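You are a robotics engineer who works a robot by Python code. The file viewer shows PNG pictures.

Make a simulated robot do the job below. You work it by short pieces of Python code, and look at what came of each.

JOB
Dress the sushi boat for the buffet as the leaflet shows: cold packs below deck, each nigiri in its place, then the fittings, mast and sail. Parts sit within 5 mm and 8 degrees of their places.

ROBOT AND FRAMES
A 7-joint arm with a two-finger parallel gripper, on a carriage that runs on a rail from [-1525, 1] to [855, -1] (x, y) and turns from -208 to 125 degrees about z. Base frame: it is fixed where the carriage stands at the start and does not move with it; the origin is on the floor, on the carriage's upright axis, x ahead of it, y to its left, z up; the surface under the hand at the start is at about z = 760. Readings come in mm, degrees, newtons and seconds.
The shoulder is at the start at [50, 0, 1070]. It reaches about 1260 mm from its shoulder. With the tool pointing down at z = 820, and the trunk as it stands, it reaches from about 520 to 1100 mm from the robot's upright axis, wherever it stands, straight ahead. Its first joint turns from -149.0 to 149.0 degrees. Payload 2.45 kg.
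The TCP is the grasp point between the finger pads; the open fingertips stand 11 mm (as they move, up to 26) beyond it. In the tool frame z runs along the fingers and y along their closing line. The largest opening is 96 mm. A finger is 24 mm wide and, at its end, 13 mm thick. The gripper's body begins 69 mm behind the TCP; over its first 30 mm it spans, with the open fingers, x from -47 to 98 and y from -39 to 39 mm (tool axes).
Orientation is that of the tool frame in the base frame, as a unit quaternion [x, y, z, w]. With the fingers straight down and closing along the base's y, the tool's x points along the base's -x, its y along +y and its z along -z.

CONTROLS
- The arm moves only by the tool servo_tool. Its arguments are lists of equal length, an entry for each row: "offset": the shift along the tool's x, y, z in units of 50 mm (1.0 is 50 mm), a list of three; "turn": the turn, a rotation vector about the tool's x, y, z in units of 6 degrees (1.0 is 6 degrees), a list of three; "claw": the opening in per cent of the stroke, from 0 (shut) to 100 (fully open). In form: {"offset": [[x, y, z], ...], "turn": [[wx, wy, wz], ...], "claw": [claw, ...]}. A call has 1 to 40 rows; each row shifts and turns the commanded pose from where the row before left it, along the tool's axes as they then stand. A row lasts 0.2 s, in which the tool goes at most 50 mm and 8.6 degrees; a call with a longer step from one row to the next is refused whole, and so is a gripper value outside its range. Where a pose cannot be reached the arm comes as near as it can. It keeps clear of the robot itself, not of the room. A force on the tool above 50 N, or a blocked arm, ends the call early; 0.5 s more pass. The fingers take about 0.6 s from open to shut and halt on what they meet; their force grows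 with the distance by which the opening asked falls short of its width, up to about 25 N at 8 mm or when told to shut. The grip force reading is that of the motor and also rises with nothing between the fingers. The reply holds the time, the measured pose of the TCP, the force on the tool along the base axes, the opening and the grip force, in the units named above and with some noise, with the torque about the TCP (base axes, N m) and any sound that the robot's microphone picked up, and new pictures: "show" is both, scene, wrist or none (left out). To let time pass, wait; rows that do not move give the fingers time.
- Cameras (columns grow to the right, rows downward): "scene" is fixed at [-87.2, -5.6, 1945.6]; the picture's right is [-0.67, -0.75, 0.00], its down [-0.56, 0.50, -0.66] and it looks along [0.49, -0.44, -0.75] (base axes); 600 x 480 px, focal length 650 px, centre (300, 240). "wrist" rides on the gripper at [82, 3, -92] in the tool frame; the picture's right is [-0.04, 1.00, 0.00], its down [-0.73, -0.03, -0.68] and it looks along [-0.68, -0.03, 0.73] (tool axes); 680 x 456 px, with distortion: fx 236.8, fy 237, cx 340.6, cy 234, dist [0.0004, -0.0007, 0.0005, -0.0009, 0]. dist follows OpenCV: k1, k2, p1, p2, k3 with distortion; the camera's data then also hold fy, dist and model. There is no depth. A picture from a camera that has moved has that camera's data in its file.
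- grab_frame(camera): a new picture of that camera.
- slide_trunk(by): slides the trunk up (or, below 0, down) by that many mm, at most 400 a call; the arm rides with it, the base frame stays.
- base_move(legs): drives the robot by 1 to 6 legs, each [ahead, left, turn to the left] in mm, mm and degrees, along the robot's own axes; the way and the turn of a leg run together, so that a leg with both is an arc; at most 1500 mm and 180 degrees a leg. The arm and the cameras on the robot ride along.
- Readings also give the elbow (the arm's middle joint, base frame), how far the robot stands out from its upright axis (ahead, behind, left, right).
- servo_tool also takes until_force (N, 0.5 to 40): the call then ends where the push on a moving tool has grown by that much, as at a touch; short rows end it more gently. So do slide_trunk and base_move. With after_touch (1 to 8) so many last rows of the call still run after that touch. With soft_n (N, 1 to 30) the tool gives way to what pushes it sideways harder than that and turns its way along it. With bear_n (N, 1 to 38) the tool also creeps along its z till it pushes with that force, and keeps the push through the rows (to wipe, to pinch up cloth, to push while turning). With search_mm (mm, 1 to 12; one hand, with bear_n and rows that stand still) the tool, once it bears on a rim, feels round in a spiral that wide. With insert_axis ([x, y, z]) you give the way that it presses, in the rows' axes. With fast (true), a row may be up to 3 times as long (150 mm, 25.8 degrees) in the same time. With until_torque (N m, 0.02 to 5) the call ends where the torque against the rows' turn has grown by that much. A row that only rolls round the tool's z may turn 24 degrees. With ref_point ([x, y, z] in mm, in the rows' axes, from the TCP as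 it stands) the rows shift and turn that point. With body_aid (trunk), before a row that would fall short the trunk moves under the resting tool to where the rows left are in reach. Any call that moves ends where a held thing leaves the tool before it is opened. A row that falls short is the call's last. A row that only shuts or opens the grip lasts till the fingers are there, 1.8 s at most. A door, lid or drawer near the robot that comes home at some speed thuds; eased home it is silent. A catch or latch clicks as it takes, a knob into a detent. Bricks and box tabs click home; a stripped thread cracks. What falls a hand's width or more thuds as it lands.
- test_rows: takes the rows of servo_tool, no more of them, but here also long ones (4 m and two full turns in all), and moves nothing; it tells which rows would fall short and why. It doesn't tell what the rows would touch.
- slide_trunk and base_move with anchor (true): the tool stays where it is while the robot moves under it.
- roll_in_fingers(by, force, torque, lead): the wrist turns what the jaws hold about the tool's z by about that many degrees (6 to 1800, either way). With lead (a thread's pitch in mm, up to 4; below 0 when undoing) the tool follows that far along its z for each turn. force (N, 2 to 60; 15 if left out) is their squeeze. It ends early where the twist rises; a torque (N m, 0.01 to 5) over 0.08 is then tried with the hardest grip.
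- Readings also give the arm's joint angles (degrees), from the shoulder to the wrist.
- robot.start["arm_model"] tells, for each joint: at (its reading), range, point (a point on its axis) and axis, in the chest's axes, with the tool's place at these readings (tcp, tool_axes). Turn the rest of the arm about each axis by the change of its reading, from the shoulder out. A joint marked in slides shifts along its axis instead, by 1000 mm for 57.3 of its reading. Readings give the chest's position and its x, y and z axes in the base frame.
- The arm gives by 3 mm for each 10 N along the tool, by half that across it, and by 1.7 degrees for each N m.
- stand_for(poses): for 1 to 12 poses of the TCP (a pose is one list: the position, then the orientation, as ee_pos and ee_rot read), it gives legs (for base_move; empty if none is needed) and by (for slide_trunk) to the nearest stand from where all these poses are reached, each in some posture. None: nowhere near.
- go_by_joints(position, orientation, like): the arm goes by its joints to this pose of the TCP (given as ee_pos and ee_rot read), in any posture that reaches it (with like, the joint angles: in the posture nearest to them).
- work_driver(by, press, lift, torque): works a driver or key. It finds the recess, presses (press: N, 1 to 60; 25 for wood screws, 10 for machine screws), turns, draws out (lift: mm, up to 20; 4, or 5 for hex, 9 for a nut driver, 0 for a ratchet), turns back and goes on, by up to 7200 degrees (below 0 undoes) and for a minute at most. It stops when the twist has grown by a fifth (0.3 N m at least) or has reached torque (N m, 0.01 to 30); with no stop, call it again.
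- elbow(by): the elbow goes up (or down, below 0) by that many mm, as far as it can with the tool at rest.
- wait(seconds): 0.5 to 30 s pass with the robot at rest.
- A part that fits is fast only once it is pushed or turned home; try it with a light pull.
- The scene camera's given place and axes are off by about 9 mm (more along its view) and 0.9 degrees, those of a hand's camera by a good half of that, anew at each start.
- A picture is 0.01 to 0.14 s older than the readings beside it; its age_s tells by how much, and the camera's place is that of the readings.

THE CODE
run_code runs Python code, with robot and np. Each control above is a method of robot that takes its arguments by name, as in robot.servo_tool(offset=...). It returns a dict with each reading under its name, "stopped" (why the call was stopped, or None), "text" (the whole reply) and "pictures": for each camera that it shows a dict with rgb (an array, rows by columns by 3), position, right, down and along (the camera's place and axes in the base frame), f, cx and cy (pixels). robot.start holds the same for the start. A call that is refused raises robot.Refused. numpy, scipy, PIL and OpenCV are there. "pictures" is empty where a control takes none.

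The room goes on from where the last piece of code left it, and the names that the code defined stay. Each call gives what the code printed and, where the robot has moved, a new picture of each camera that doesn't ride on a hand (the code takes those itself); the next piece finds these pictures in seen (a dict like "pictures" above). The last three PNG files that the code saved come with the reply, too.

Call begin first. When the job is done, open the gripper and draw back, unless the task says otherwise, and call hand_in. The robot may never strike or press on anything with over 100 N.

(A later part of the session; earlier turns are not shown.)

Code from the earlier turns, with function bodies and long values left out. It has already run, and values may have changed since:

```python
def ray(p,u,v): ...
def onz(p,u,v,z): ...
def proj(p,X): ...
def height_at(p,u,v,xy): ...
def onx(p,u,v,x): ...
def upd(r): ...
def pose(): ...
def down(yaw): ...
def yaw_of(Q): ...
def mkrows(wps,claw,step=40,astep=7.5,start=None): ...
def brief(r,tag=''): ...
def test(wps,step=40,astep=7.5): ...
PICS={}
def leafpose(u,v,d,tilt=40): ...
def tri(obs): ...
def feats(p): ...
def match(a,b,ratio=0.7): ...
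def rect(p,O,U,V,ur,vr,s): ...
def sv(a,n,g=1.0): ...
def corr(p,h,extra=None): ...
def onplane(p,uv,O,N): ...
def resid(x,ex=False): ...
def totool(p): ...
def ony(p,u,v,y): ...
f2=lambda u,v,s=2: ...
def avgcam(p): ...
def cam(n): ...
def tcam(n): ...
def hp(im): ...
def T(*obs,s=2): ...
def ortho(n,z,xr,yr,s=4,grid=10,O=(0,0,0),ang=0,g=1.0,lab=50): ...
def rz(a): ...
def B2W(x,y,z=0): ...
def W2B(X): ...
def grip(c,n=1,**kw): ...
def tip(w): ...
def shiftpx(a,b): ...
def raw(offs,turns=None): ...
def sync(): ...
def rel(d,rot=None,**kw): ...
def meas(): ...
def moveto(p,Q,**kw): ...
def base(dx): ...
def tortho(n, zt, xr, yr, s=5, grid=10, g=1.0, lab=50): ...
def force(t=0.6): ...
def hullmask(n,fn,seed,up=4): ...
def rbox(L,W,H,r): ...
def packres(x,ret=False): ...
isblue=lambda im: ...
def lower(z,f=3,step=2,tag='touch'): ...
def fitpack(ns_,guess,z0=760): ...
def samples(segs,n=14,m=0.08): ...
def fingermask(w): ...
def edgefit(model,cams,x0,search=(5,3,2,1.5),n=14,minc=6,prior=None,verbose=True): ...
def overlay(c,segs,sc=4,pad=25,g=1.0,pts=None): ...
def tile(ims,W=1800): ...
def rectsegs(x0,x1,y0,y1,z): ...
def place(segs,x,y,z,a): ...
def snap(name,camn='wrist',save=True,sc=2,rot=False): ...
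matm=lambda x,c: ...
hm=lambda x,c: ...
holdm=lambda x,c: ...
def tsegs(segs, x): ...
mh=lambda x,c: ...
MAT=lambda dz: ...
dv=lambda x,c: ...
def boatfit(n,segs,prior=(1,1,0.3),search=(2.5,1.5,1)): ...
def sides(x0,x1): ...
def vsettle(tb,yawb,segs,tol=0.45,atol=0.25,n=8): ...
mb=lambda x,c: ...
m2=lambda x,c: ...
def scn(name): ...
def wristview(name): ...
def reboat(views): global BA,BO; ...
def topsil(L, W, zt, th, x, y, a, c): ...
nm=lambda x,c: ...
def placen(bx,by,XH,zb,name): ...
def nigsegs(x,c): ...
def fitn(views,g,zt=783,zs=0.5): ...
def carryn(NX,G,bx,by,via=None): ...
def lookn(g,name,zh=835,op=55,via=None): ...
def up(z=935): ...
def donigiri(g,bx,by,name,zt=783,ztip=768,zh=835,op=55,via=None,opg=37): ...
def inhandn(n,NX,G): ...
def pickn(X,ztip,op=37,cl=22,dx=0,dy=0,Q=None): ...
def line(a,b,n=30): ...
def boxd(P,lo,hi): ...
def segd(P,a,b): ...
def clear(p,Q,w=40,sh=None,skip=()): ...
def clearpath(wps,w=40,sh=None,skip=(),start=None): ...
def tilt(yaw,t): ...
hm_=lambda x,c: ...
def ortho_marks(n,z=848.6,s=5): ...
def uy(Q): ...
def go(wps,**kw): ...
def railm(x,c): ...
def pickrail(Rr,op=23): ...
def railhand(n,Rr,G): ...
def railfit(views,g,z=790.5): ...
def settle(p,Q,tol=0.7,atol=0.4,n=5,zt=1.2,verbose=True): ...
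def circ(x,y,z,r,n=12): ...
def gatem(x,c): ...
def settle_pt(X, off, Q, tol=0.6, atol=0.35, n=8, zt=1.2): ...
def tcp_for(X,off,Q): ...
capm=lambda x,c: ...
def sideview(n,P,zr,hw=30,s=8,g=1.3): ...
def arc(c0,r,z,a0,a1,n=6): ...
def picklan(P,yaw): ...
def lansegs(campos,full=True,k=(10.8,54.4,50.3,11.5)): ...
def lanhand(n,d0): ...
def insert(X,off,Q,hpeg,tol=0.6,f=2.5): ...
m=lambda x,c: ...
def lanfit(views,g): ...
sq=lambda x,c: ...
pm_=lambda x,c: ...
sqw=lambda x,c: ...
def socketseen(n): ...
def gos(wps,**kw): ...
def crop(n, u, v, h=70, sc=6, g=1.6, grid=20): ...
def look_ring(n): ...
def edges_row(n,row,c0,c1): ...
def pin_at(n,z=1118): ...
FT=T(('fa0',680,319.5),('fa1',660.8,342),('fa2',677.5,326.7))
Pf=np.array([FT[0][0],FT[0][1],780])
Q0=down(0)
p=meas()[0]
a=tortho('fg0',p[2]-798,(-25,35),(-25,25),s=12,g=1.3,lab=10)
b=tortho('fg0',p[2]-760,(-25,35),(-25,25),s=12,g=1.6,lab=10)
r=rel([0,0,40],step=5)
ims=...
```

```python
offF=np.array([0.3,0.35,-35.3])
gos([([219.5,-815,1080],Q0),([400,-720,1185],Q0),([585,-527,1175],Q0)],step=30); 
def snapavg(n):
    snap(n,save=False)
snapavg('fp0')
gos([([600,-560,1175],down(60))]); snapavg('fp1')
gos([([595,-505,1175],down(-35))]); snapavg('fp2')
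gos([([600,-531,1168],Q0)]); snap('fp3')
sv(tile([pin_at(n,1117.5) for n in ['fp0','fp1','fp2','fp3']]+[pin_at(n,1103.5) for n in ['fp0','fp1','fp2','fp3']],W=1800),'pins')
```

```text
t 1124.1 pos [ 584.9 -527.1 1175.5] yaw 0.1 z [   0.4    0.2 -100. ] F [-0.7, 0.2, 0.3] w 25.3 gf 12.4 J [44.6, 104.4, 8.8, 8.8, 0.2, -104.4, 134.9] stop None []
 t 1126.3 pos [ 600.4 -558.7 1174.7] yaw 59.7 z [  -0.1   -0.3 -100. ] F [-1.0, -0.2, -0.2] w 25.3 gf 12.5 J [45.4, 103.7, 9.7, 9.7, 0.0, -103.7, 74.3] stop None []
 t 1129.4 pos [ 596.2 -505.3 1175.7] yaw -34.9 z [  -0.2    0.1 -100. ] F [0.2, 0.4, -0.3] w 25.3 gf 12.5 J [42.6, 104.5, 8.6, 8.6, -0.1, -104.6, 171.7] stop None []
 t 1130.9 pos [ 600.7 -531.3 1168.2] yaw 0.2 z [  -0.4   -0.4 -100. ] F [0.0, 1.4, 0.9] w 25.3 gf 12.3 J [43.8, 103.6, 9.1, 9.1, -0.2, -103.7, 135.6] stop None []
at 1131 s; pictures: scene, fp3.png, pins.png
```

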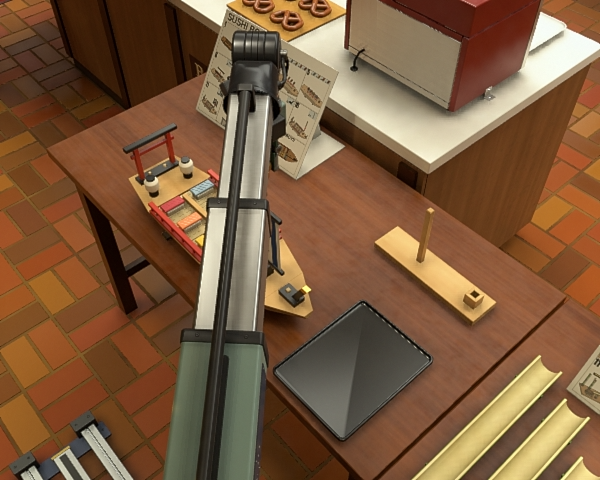

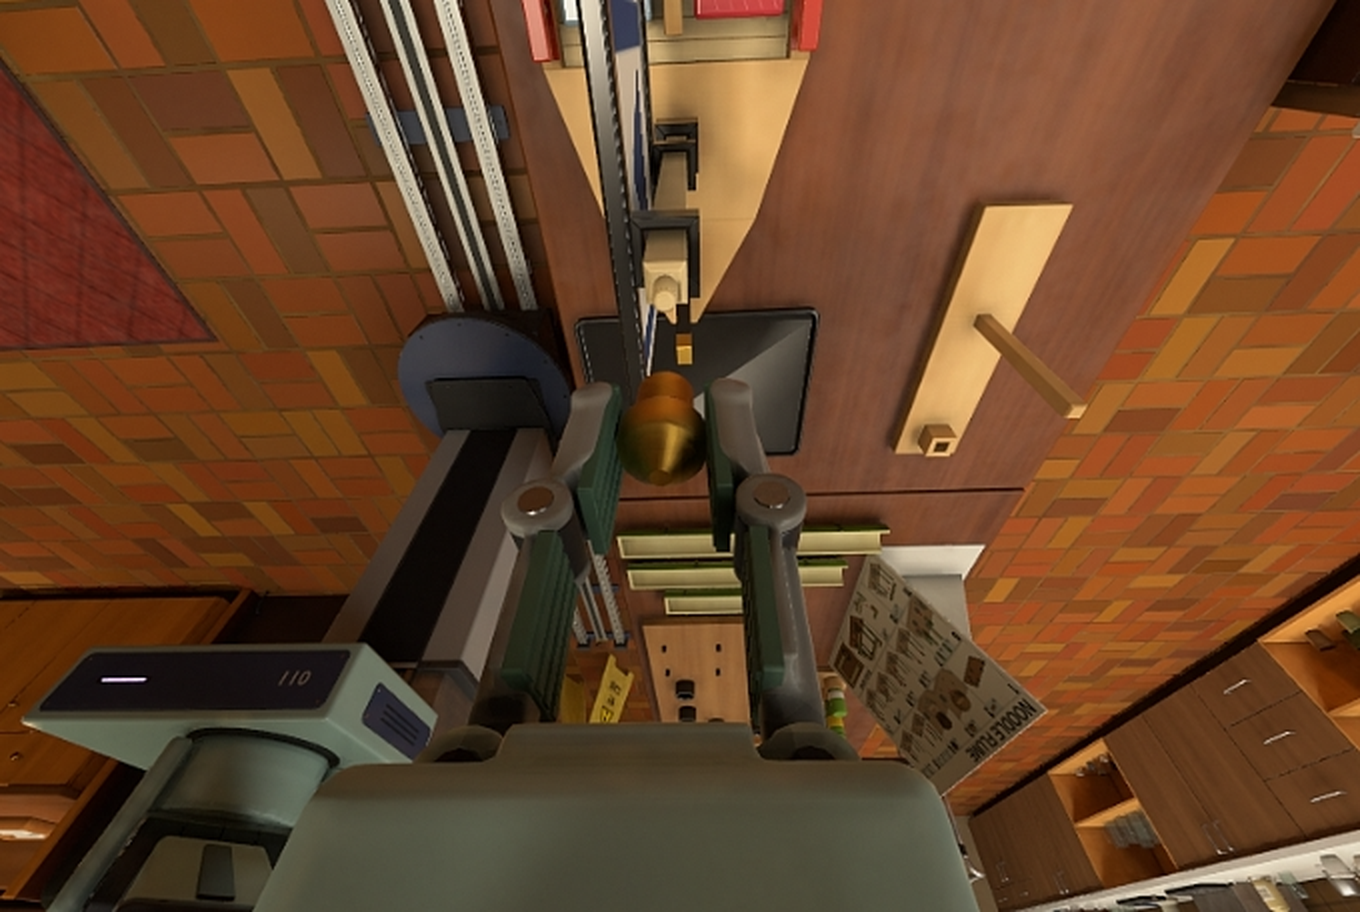

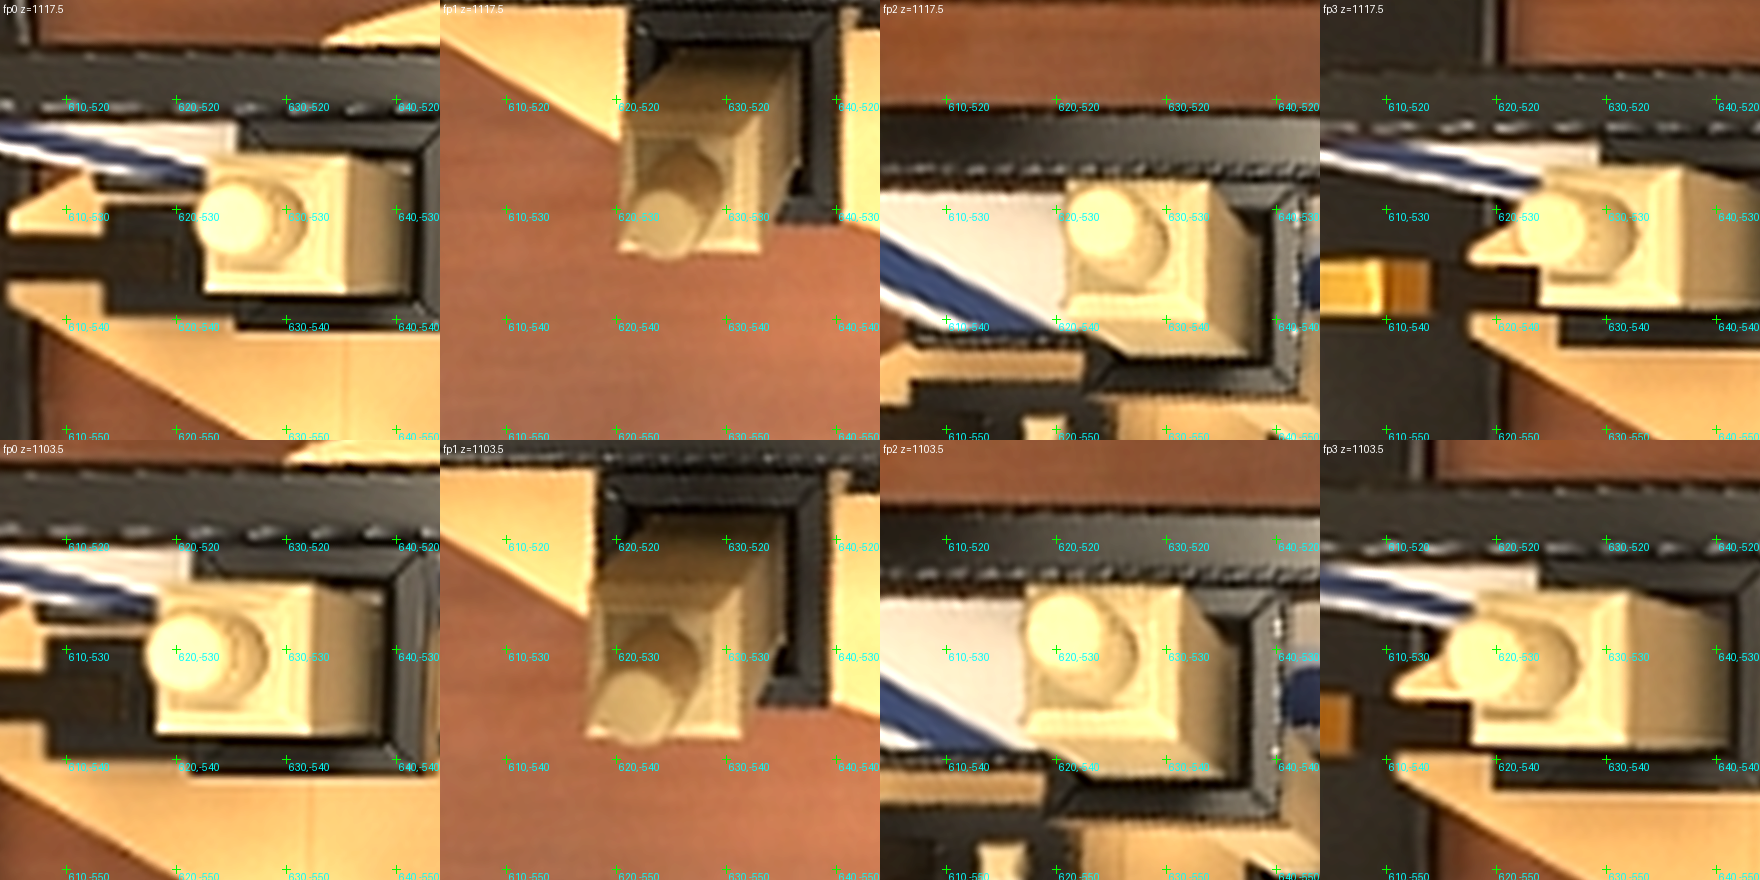

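```python
XP=np.array([624.7,-531.5,1121.5])
gos([(tcp_for(XP+[0,0,8],offF,Q0),Q0)],step=10)
settle_pt(XP,offF,Q0,tol=0.5,zt=1.0)
def look_fin(n):
    snap(n,save=False); p=meas()[0]; print(n,p)
    return [tortho(n,p[2]-1103.5,(-15,25),(-18,18),s=16,g=1.2,lab=10,grid=5),tortho(n,35.3,(-15,25),(-18,18),s=16,g=1.2,lab=10,grid=5)]
sv(tile(look_fin('fp4'),W=1400),'tg')
```

```text
t 1131.9 pos [ 623.6 -531.4 1163.3] yaw 0.1 z [  -0.4   -0.4 -100. ] F [0.5, 1.3, -0.4] w 25.3 gf 13.4 J [42.6, 103.1, 9.6, 9.6, -0.2, -103.2, 136.8] stop None []
settled pt 8 err [ 0.4 -0.7 -0.2] [0.02, -0.02, 0.01]
fp4 [ 624.  -531.1 1157. ]
at 1136 s; pictures: scene, tg.png
```

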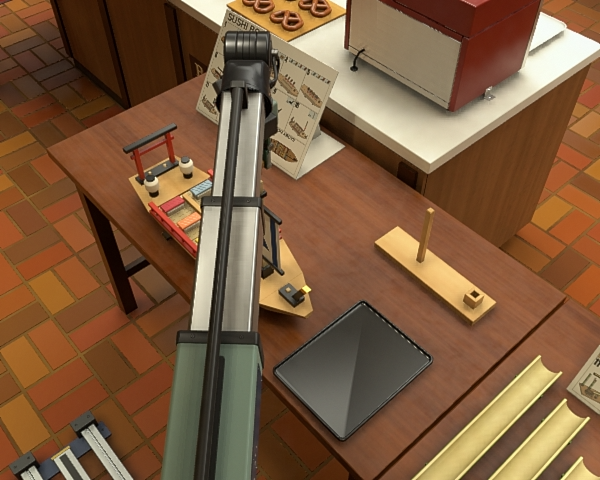

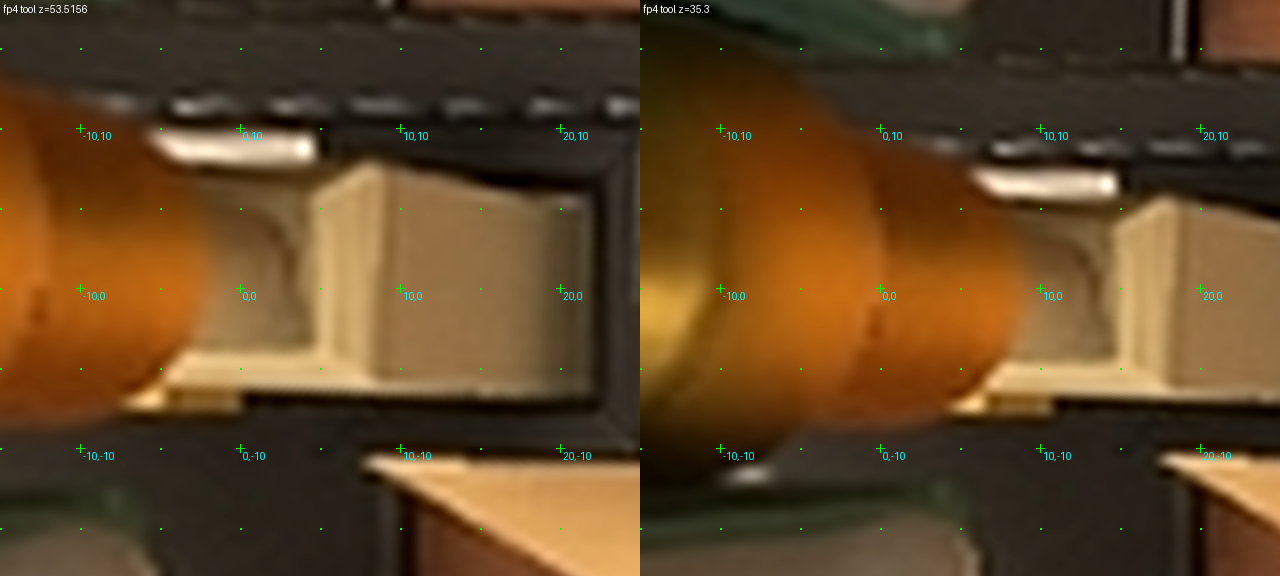

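```python
rel([0.9,0.0,0],step=1)
A=look_fin('fp5')
sv(tile(A,W=1400),'tg')
```

```text
t 1136.0 pos [ 624.7 -530.9 1157.3] yaw -0.1 z [   0.   -0. -100.] F [0.3, 0.1, 0.2] w 25.3 gf 12.5 J [42.7, 102.6, 9.6, 9.6, -0.2, -102.6, 136.7] stop None []
fp5 [ 624.2 -531.2 1157.1]
at 1136 s; pictures: scene, tg.png
```

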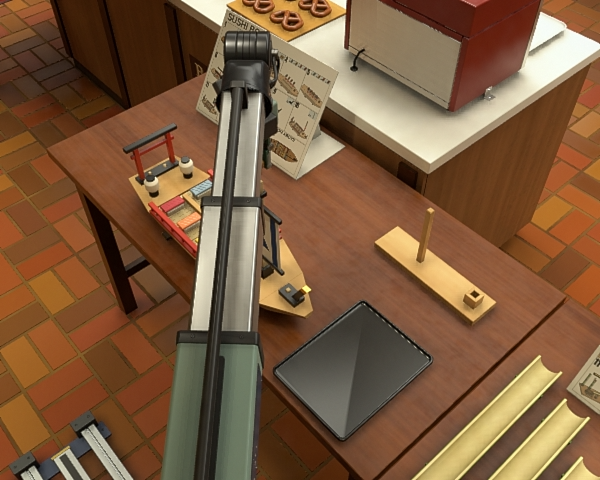

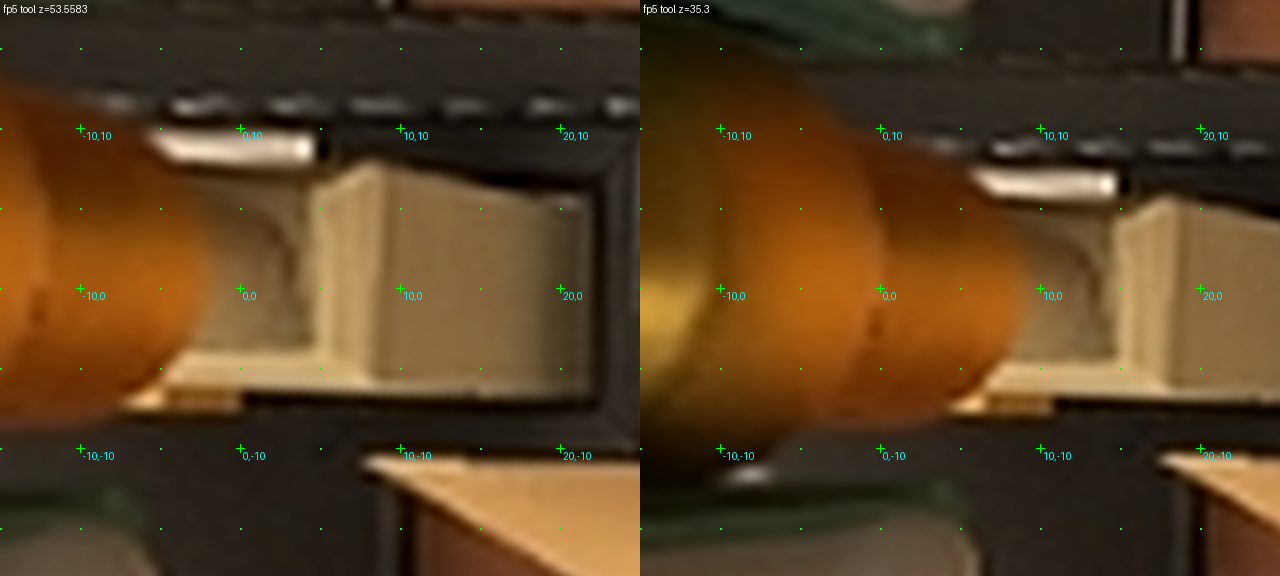

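```python
rel([0.9,0.0,-1.0],step=1.5)
A=look_fin('fp6')
sv(tile(A,W=1400),'tg')
```

```text
t 1136.5 pos [ 625.4 -532.3 1156.1] yaw -0.1 z [   0.   -0. -100.] F [-0.6, -0.1, 0.1] w 25.3 gf 12.4 J [42.6, 102.5, 9.6, 9.6, -0.2, -102.5, 136.8] stop None []
fp6 [ 625.4 -532.4 1155.7]
at 1137 s; pictures: scene, tg.png
```

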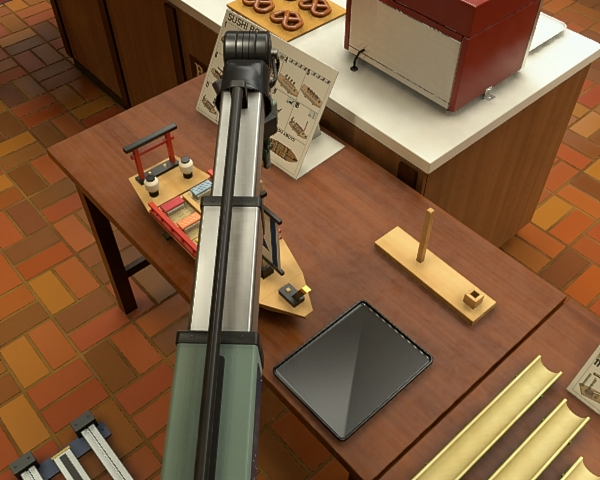

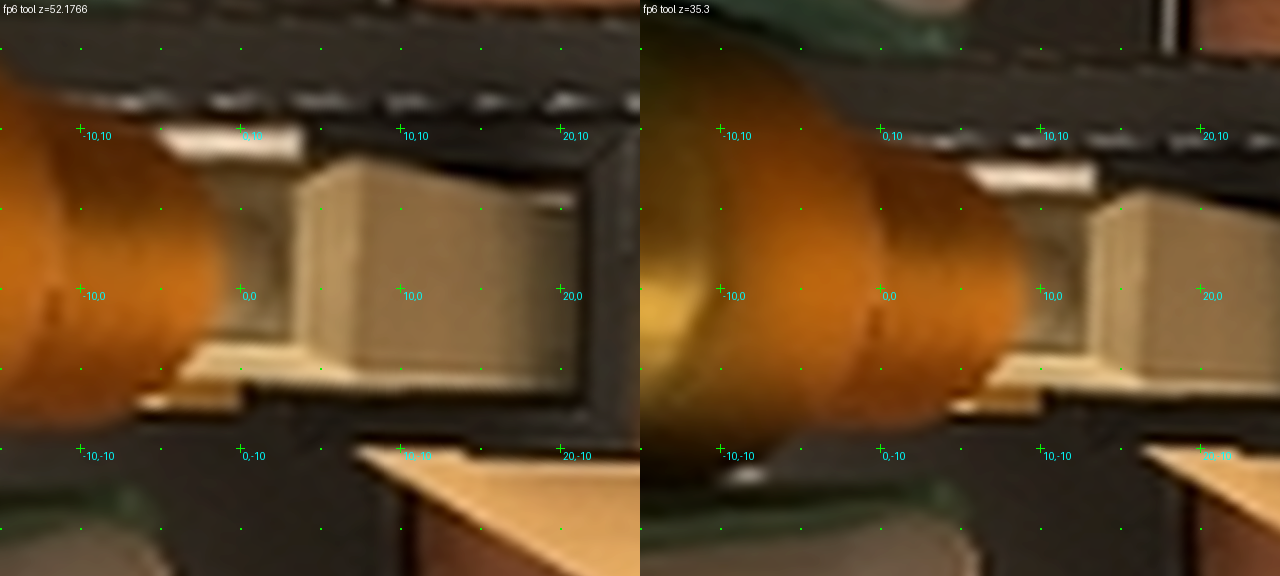

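```python
rel([0,0.7,-1.0],step=1.5)
A=look_fin('fp7')
lower(1136,f=1.5,step=1)
print(meas()[0],force())
B=look_fin('fp8'); snap('fp9')
sv(tile(A+B,W=1400),'tg')
```

```text
t 1137.0 pos [ 626.6 -532.8 1155. ] yaw -0.1 z [   0.   -0. -100.] F [0.0, 0.2, -1.2] w 25.3 gf 11.9 J [42.6, 102.4, 9.6, 9.6, -0.2, -102.4, 136.8] stop None []
fp7 [ 625.7 -532.5 1155.3]
touch t 1141.0 pos [ 625.  -530.8 1140. ] yaw -0.1 z [   0.   -0. -100.] F [-0.1, 0.1, 0.1] w 25.3 gf 12.4 J [42.6, 101.4, 9.5, 9.5, -0.2, -101.4, 136.8] stop stopped in row 18: the force on the tool changed by as much as was asked; the commanded pose now lies on the row's line, as far along as the tool got []
  lower -> [ 624.6 -531.3 1140.5] F [0.1 0.2 0.4] stopped
[ 624.6 -531.3 1140.5] [-0.3 -0.2  0.3]
fp8 [ 624.6 -531.3 1140.5]
at 1142 s; pictures: scene, fp9.png, tg.png
```

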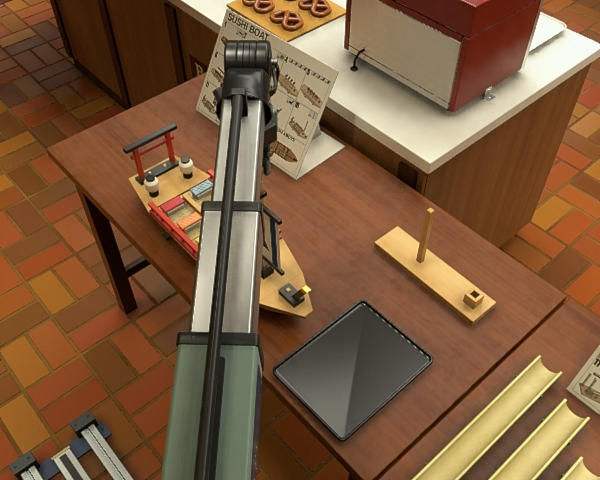

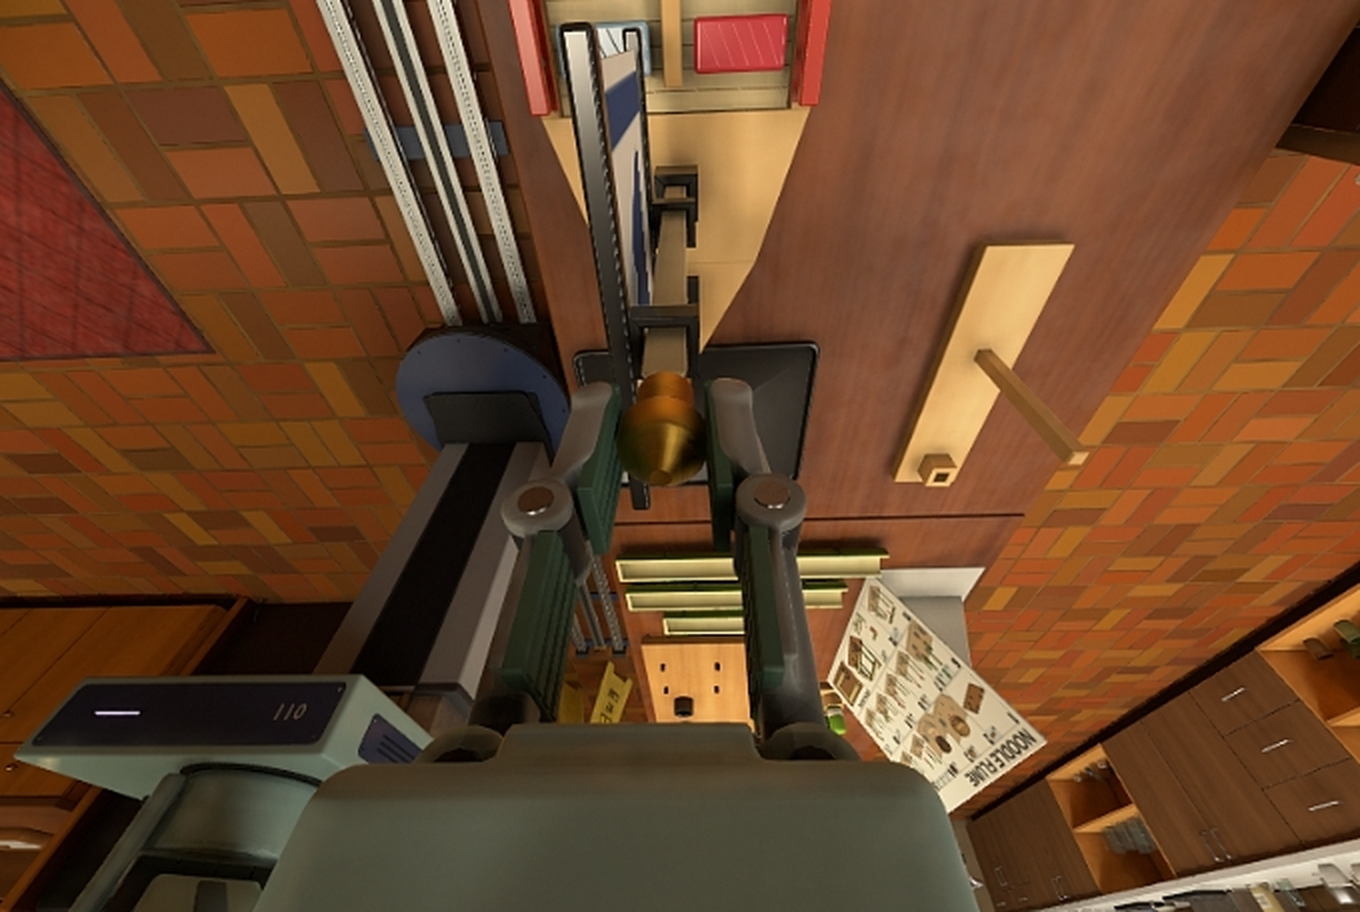

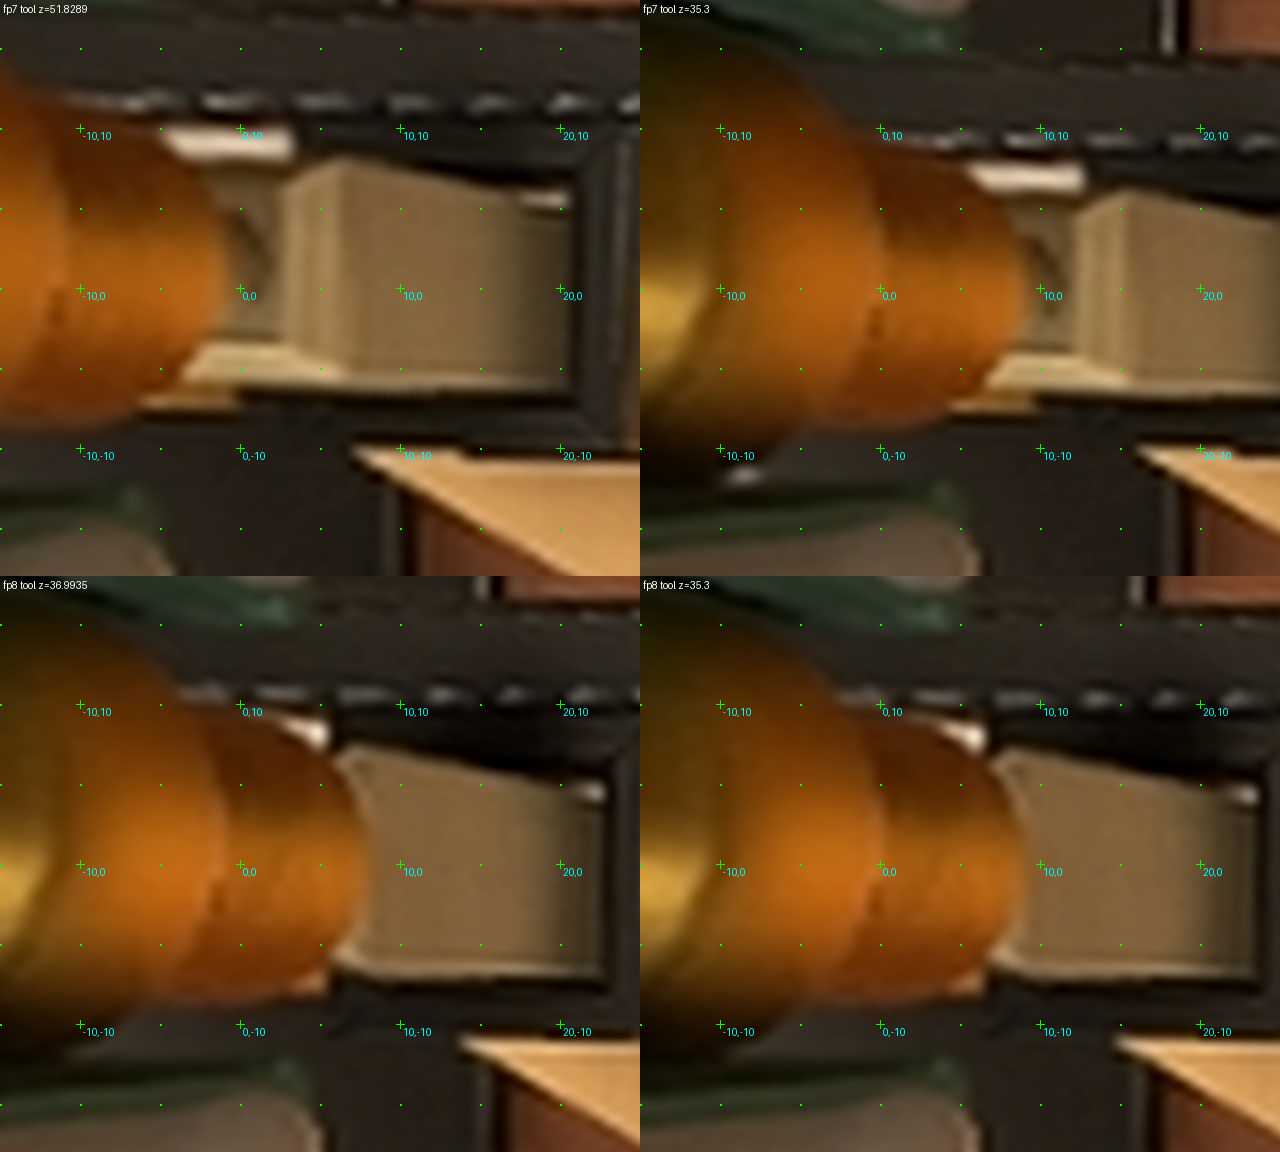

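```python
grip(25,n=3); grip(30,n=3); grip(36,n=2); grip(55,n=2)
snap('ff0',save=False); print(force())
rel([0,0,55],step=6,until_force=2)
robot.wait(seconds=5)
snap('ff1')
gos([([590,-531,1205],Q0)],claw=85); snap('ff2',save=False)
gos([([600,-560,1205],down(60))]); snap('ff3',save=False)
sv(tile([ortho(n,1143.5,(599,649),(-556,-506),s=9,g=1.3,lab=10) for n in ['ff0','ff1','ff2','ff3']],W=1800),'pins')
```

```text
[ 0.2 -0.3 -0.1]
 t 1149.1 pos [ 625.7 -532.3 1193.7] yaw -0.0 z [  -0.2   -0.4 -100. ] F [-0.7, 0.3, 0.5] w 52.6 gf 0.0 J [42.6, 105.2, 9.8, 9.8, -0.2, -105.2, 136.8] stop None []
 t 1155.1 pos [ 590.5 -529.6 1205.8] yaw -0.0 z [  -0.2   -0.4 -100. ] F [-0.5, -0.3, -0.6] w 81.8 gf 0.0 J [44.3, 106.4, 9.2, 9.2, -0.2, -106.5, 135.1] stop None []
 t 1157.4 pos [ 600.  -559.4 1205.6] yaw 60.0 z [  -0.1   -0.3 -100. ] F [0.1, -1.0, 0.1] w 81.8 gf 0.0 J [45.4, 105.9, 10.0, 10.0, -0.1, -105.8, 74.0] stop None []
at 1157 s; pictures: scene, ff1.png, pins.png
```

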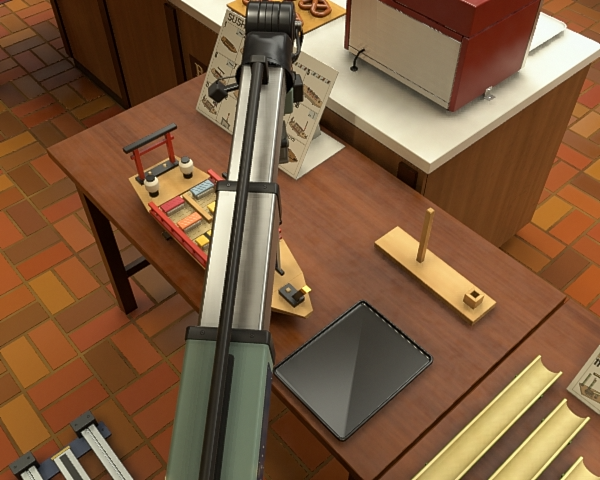

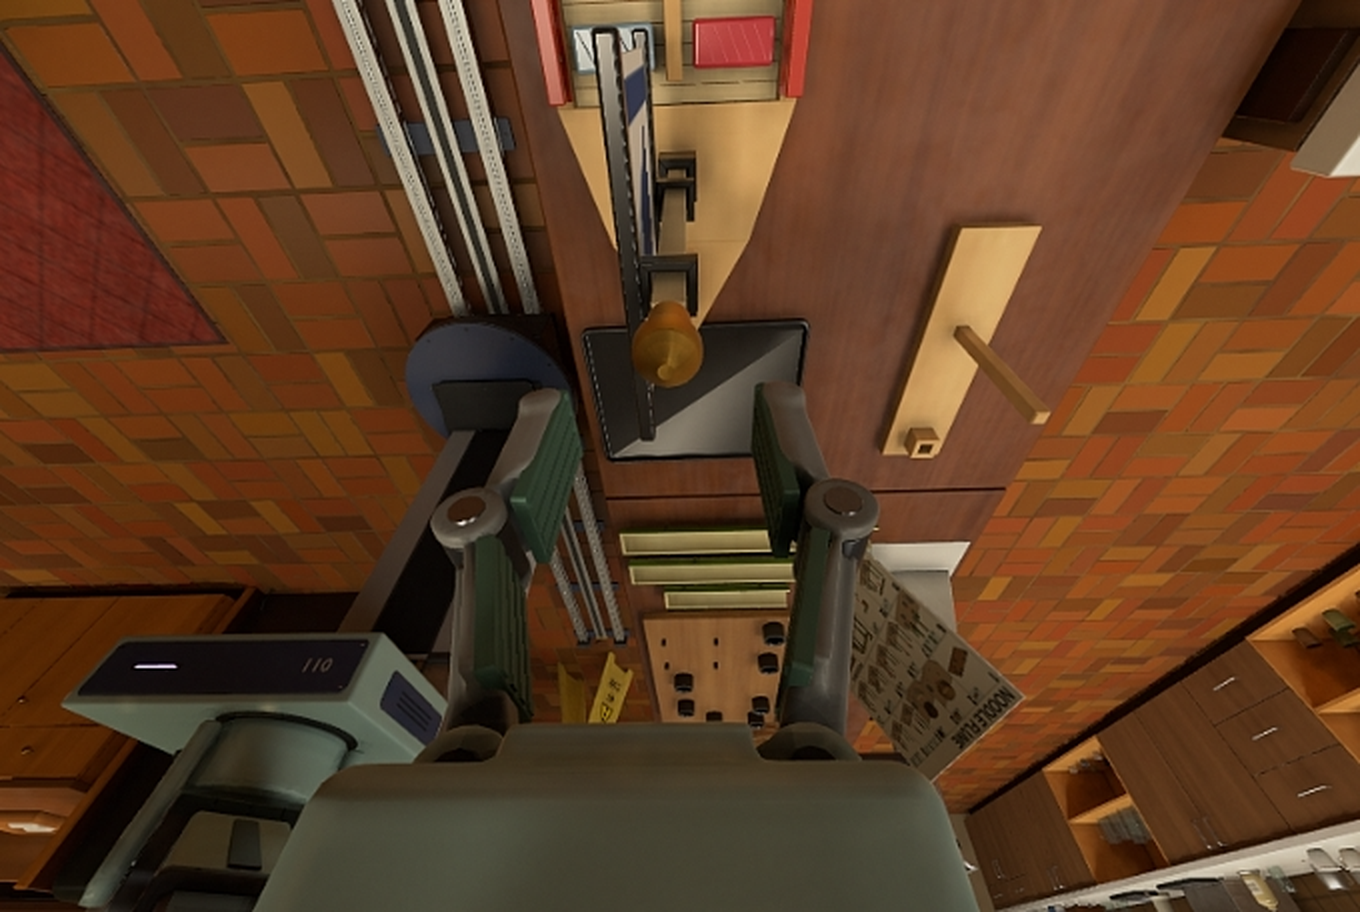

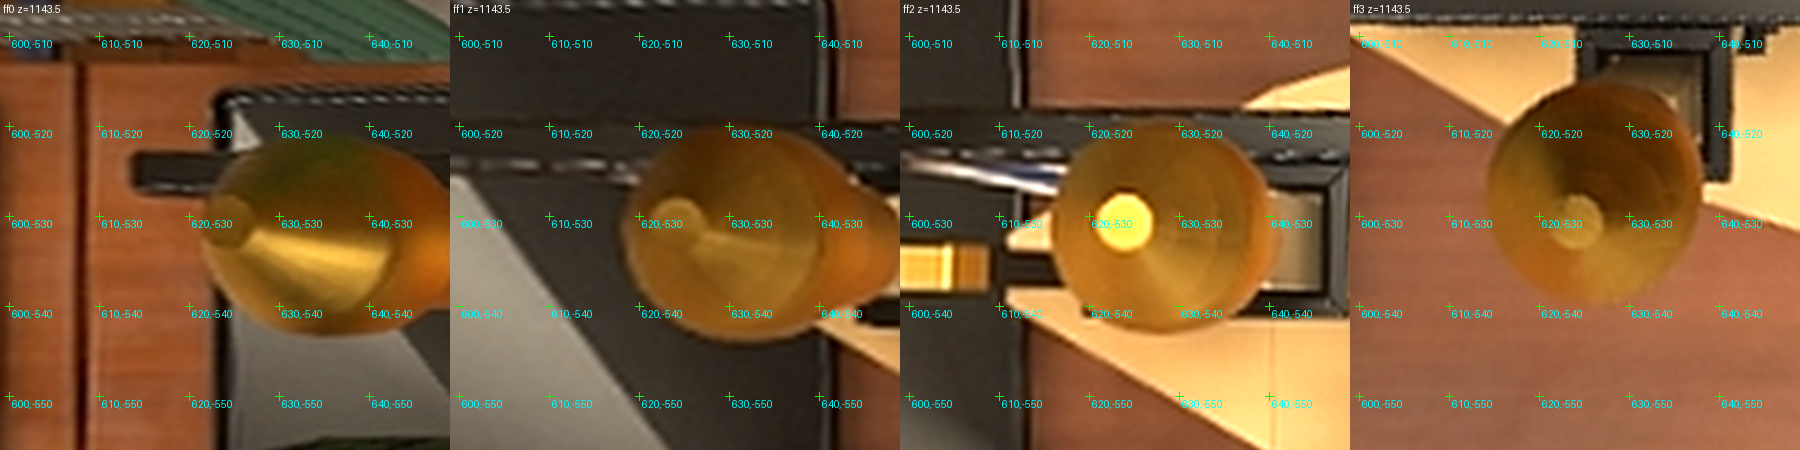

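```python
gos([([620,-540,1230],down(0)),([860,-534,1230],down(0))],claw=100); snap('fin0')
gos([([930,-500,1130],down(0))],claw=100); snap('fin1')
best=[]
for n in PICS:
    try:
        c=cam(n)
        if 'dist' not in c: continue
        X=np.array([990,-850,820.])-np.array(c['position'])
        z=X@np.array(c['along']); 
        if z<=0: continue
        u=X@np.array(c['right'])/z*237+340; v=X@np.array(c['down'])/z*237+234
        if 30<u<650 and 20<v<360: best.append((round(z),round(np.linalg.norm(X)),n,round(u),round(v)))
    except Exception as e: pass
print(sorted(best)[:15])
```

```text
t 1161.2 pos [ 861.1 -532.1 1230.4] yaw 0.2 z [  -0.4   -0.  -100. ] F [-0.6, -0.8, -0.1] w 95.6 gf 0.1 J [33.0, 104.4, 15.3, 15.3, -0.3, -104.6, 146.2] stop None []
 t 1162.5 pos [ 931.9 -500.3 1132.6] yaw 0.2 z [  -0.4   -0.  -100. ] F [-0.8, -0.9, 0.2] w 95.6 gf 0.2 J [29.2, 98.4, 15.9, 15.9, -0.2, -98.5, 150.0] stop None []
[(152, 274, 'l7', 34, 53), (156, 172, 'fa5', 370, 128), (157, 166, 'fa4', 355, 151), (162, 174, 'l3', 359, 143), (169, 229, 'rb_1', 486, 74), (175, 265, 'l8', 82, 160), (222, 261, 'l1', 355, 90), (231, 314, 'l2', 166, 103), (234, 310, 'l0', 259, 45), (238, 309, 'c0', 261, 53), (245, 269, 'rb_0', 447, 249), (257, 380, 'pr1', 598, 249), (258, 331, 'c7', 288, 51), (268, 416, 'ra1', 620, 269), (278, 310, 'c1', 274, 136)]
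at 1163 s; pictures: scene, fin0.png, fin1.png
```

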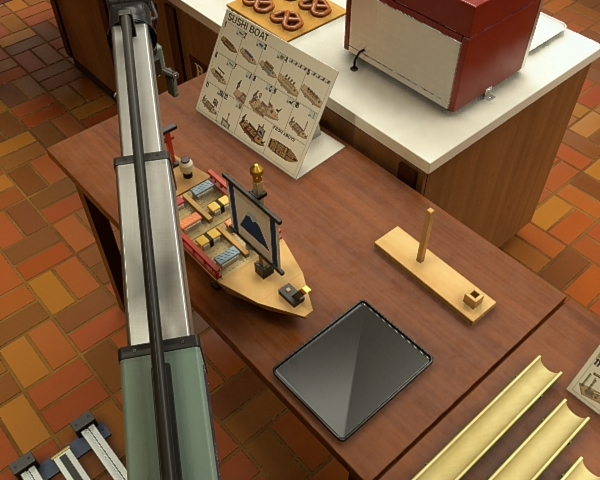

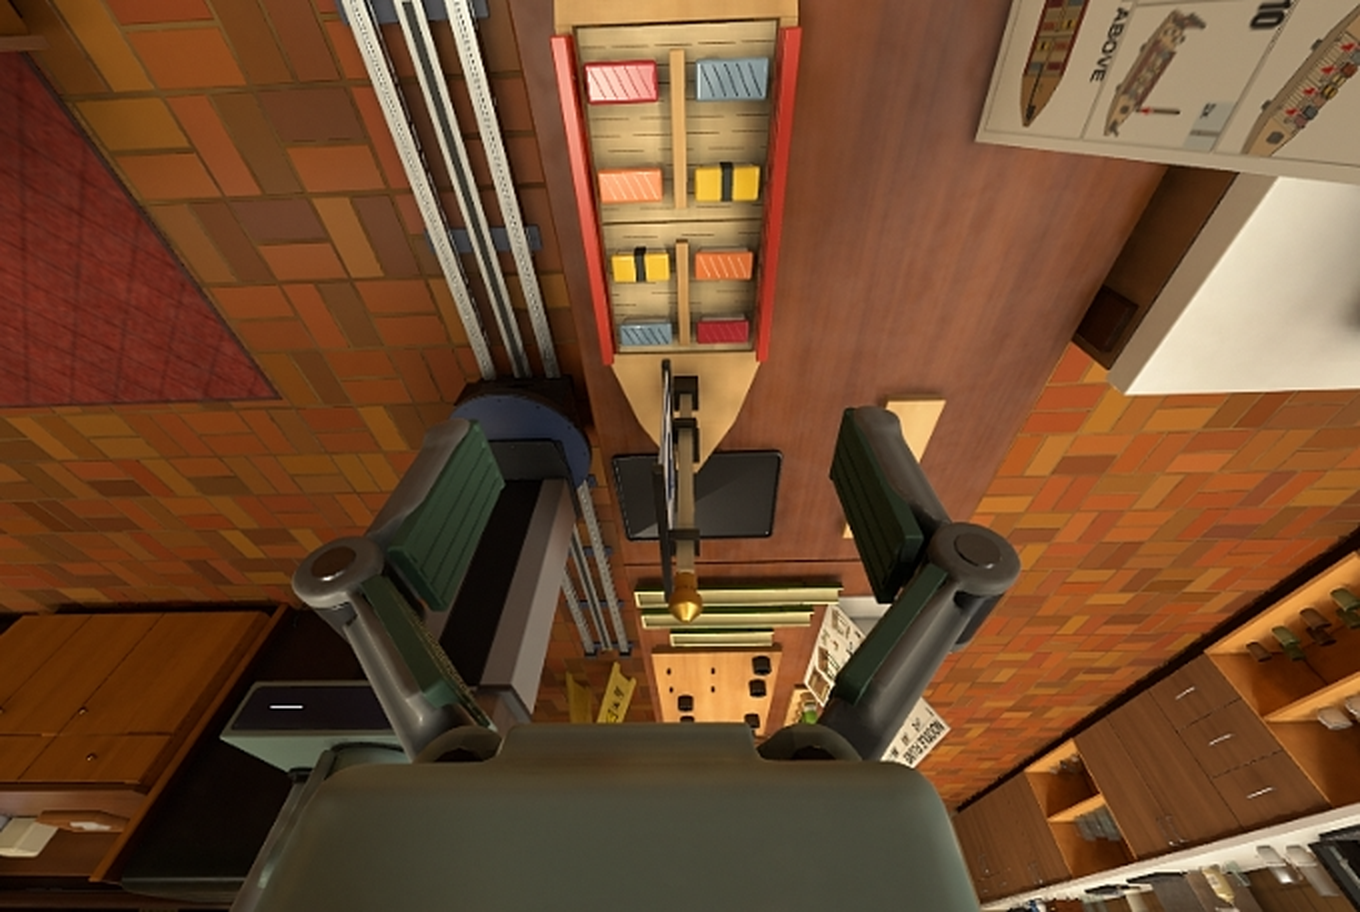

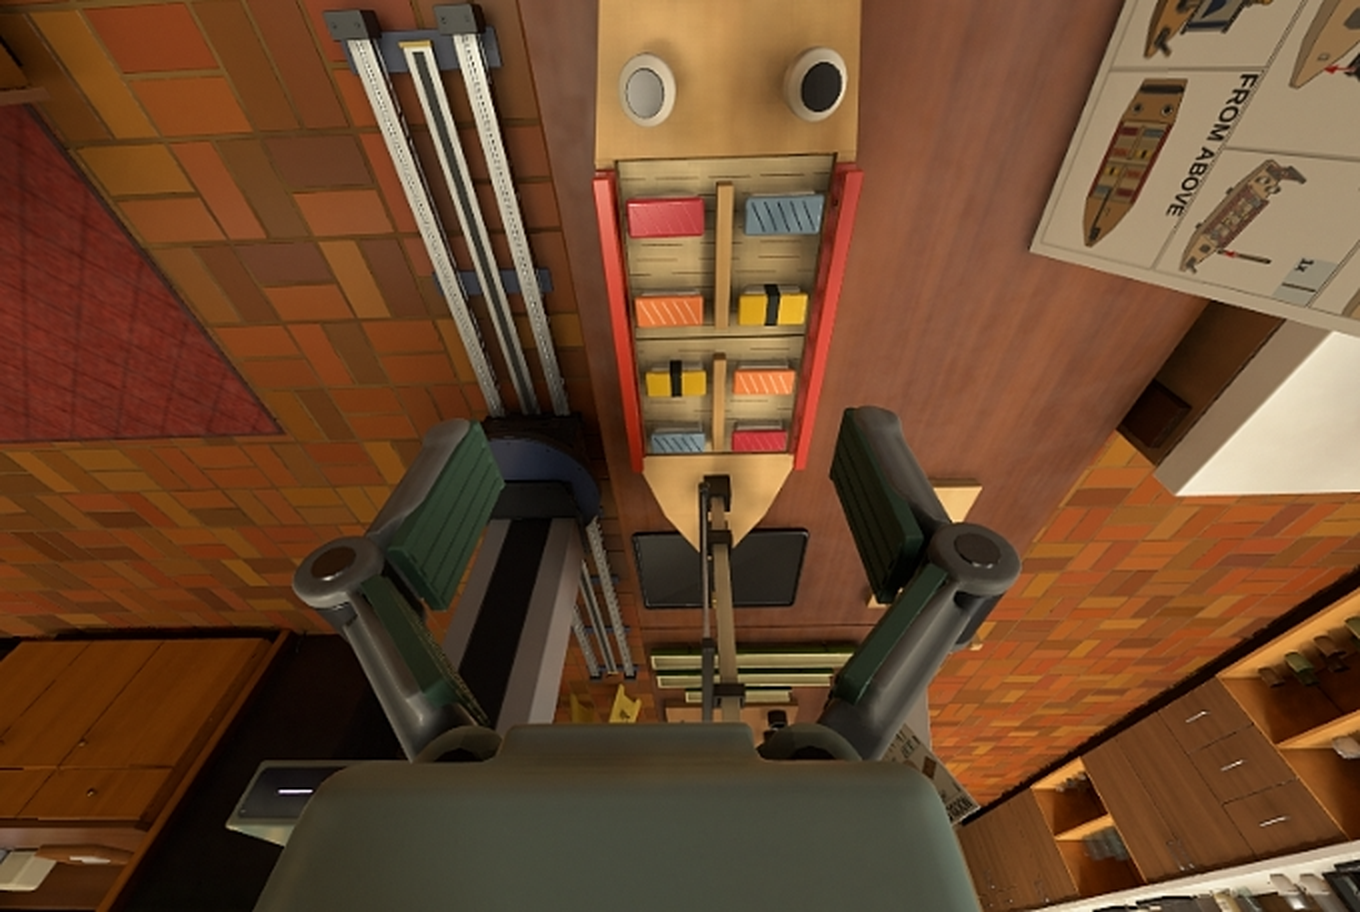

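```python
import cv2
def big(n,sc=2.4):
    a=PICS[n]['rgb'][:370][::-1,::-1]
    return cv2.resize(np.ascontiguousarray(a),None,fx=sc,fy=sc,interpolation=cv2.INTER_CUBIC)
sv(big('l3'),'lf_a',1.2); sv(big('l7'),'lf_b',1.2)
try:
    o=ortho_marks('fin0')
    if o is not None: sv(o,'marks')
except Exception as e: print(e)
```

```text
at 1163 s; pictures: lf_a.png, lf_b.png, marks.png
```

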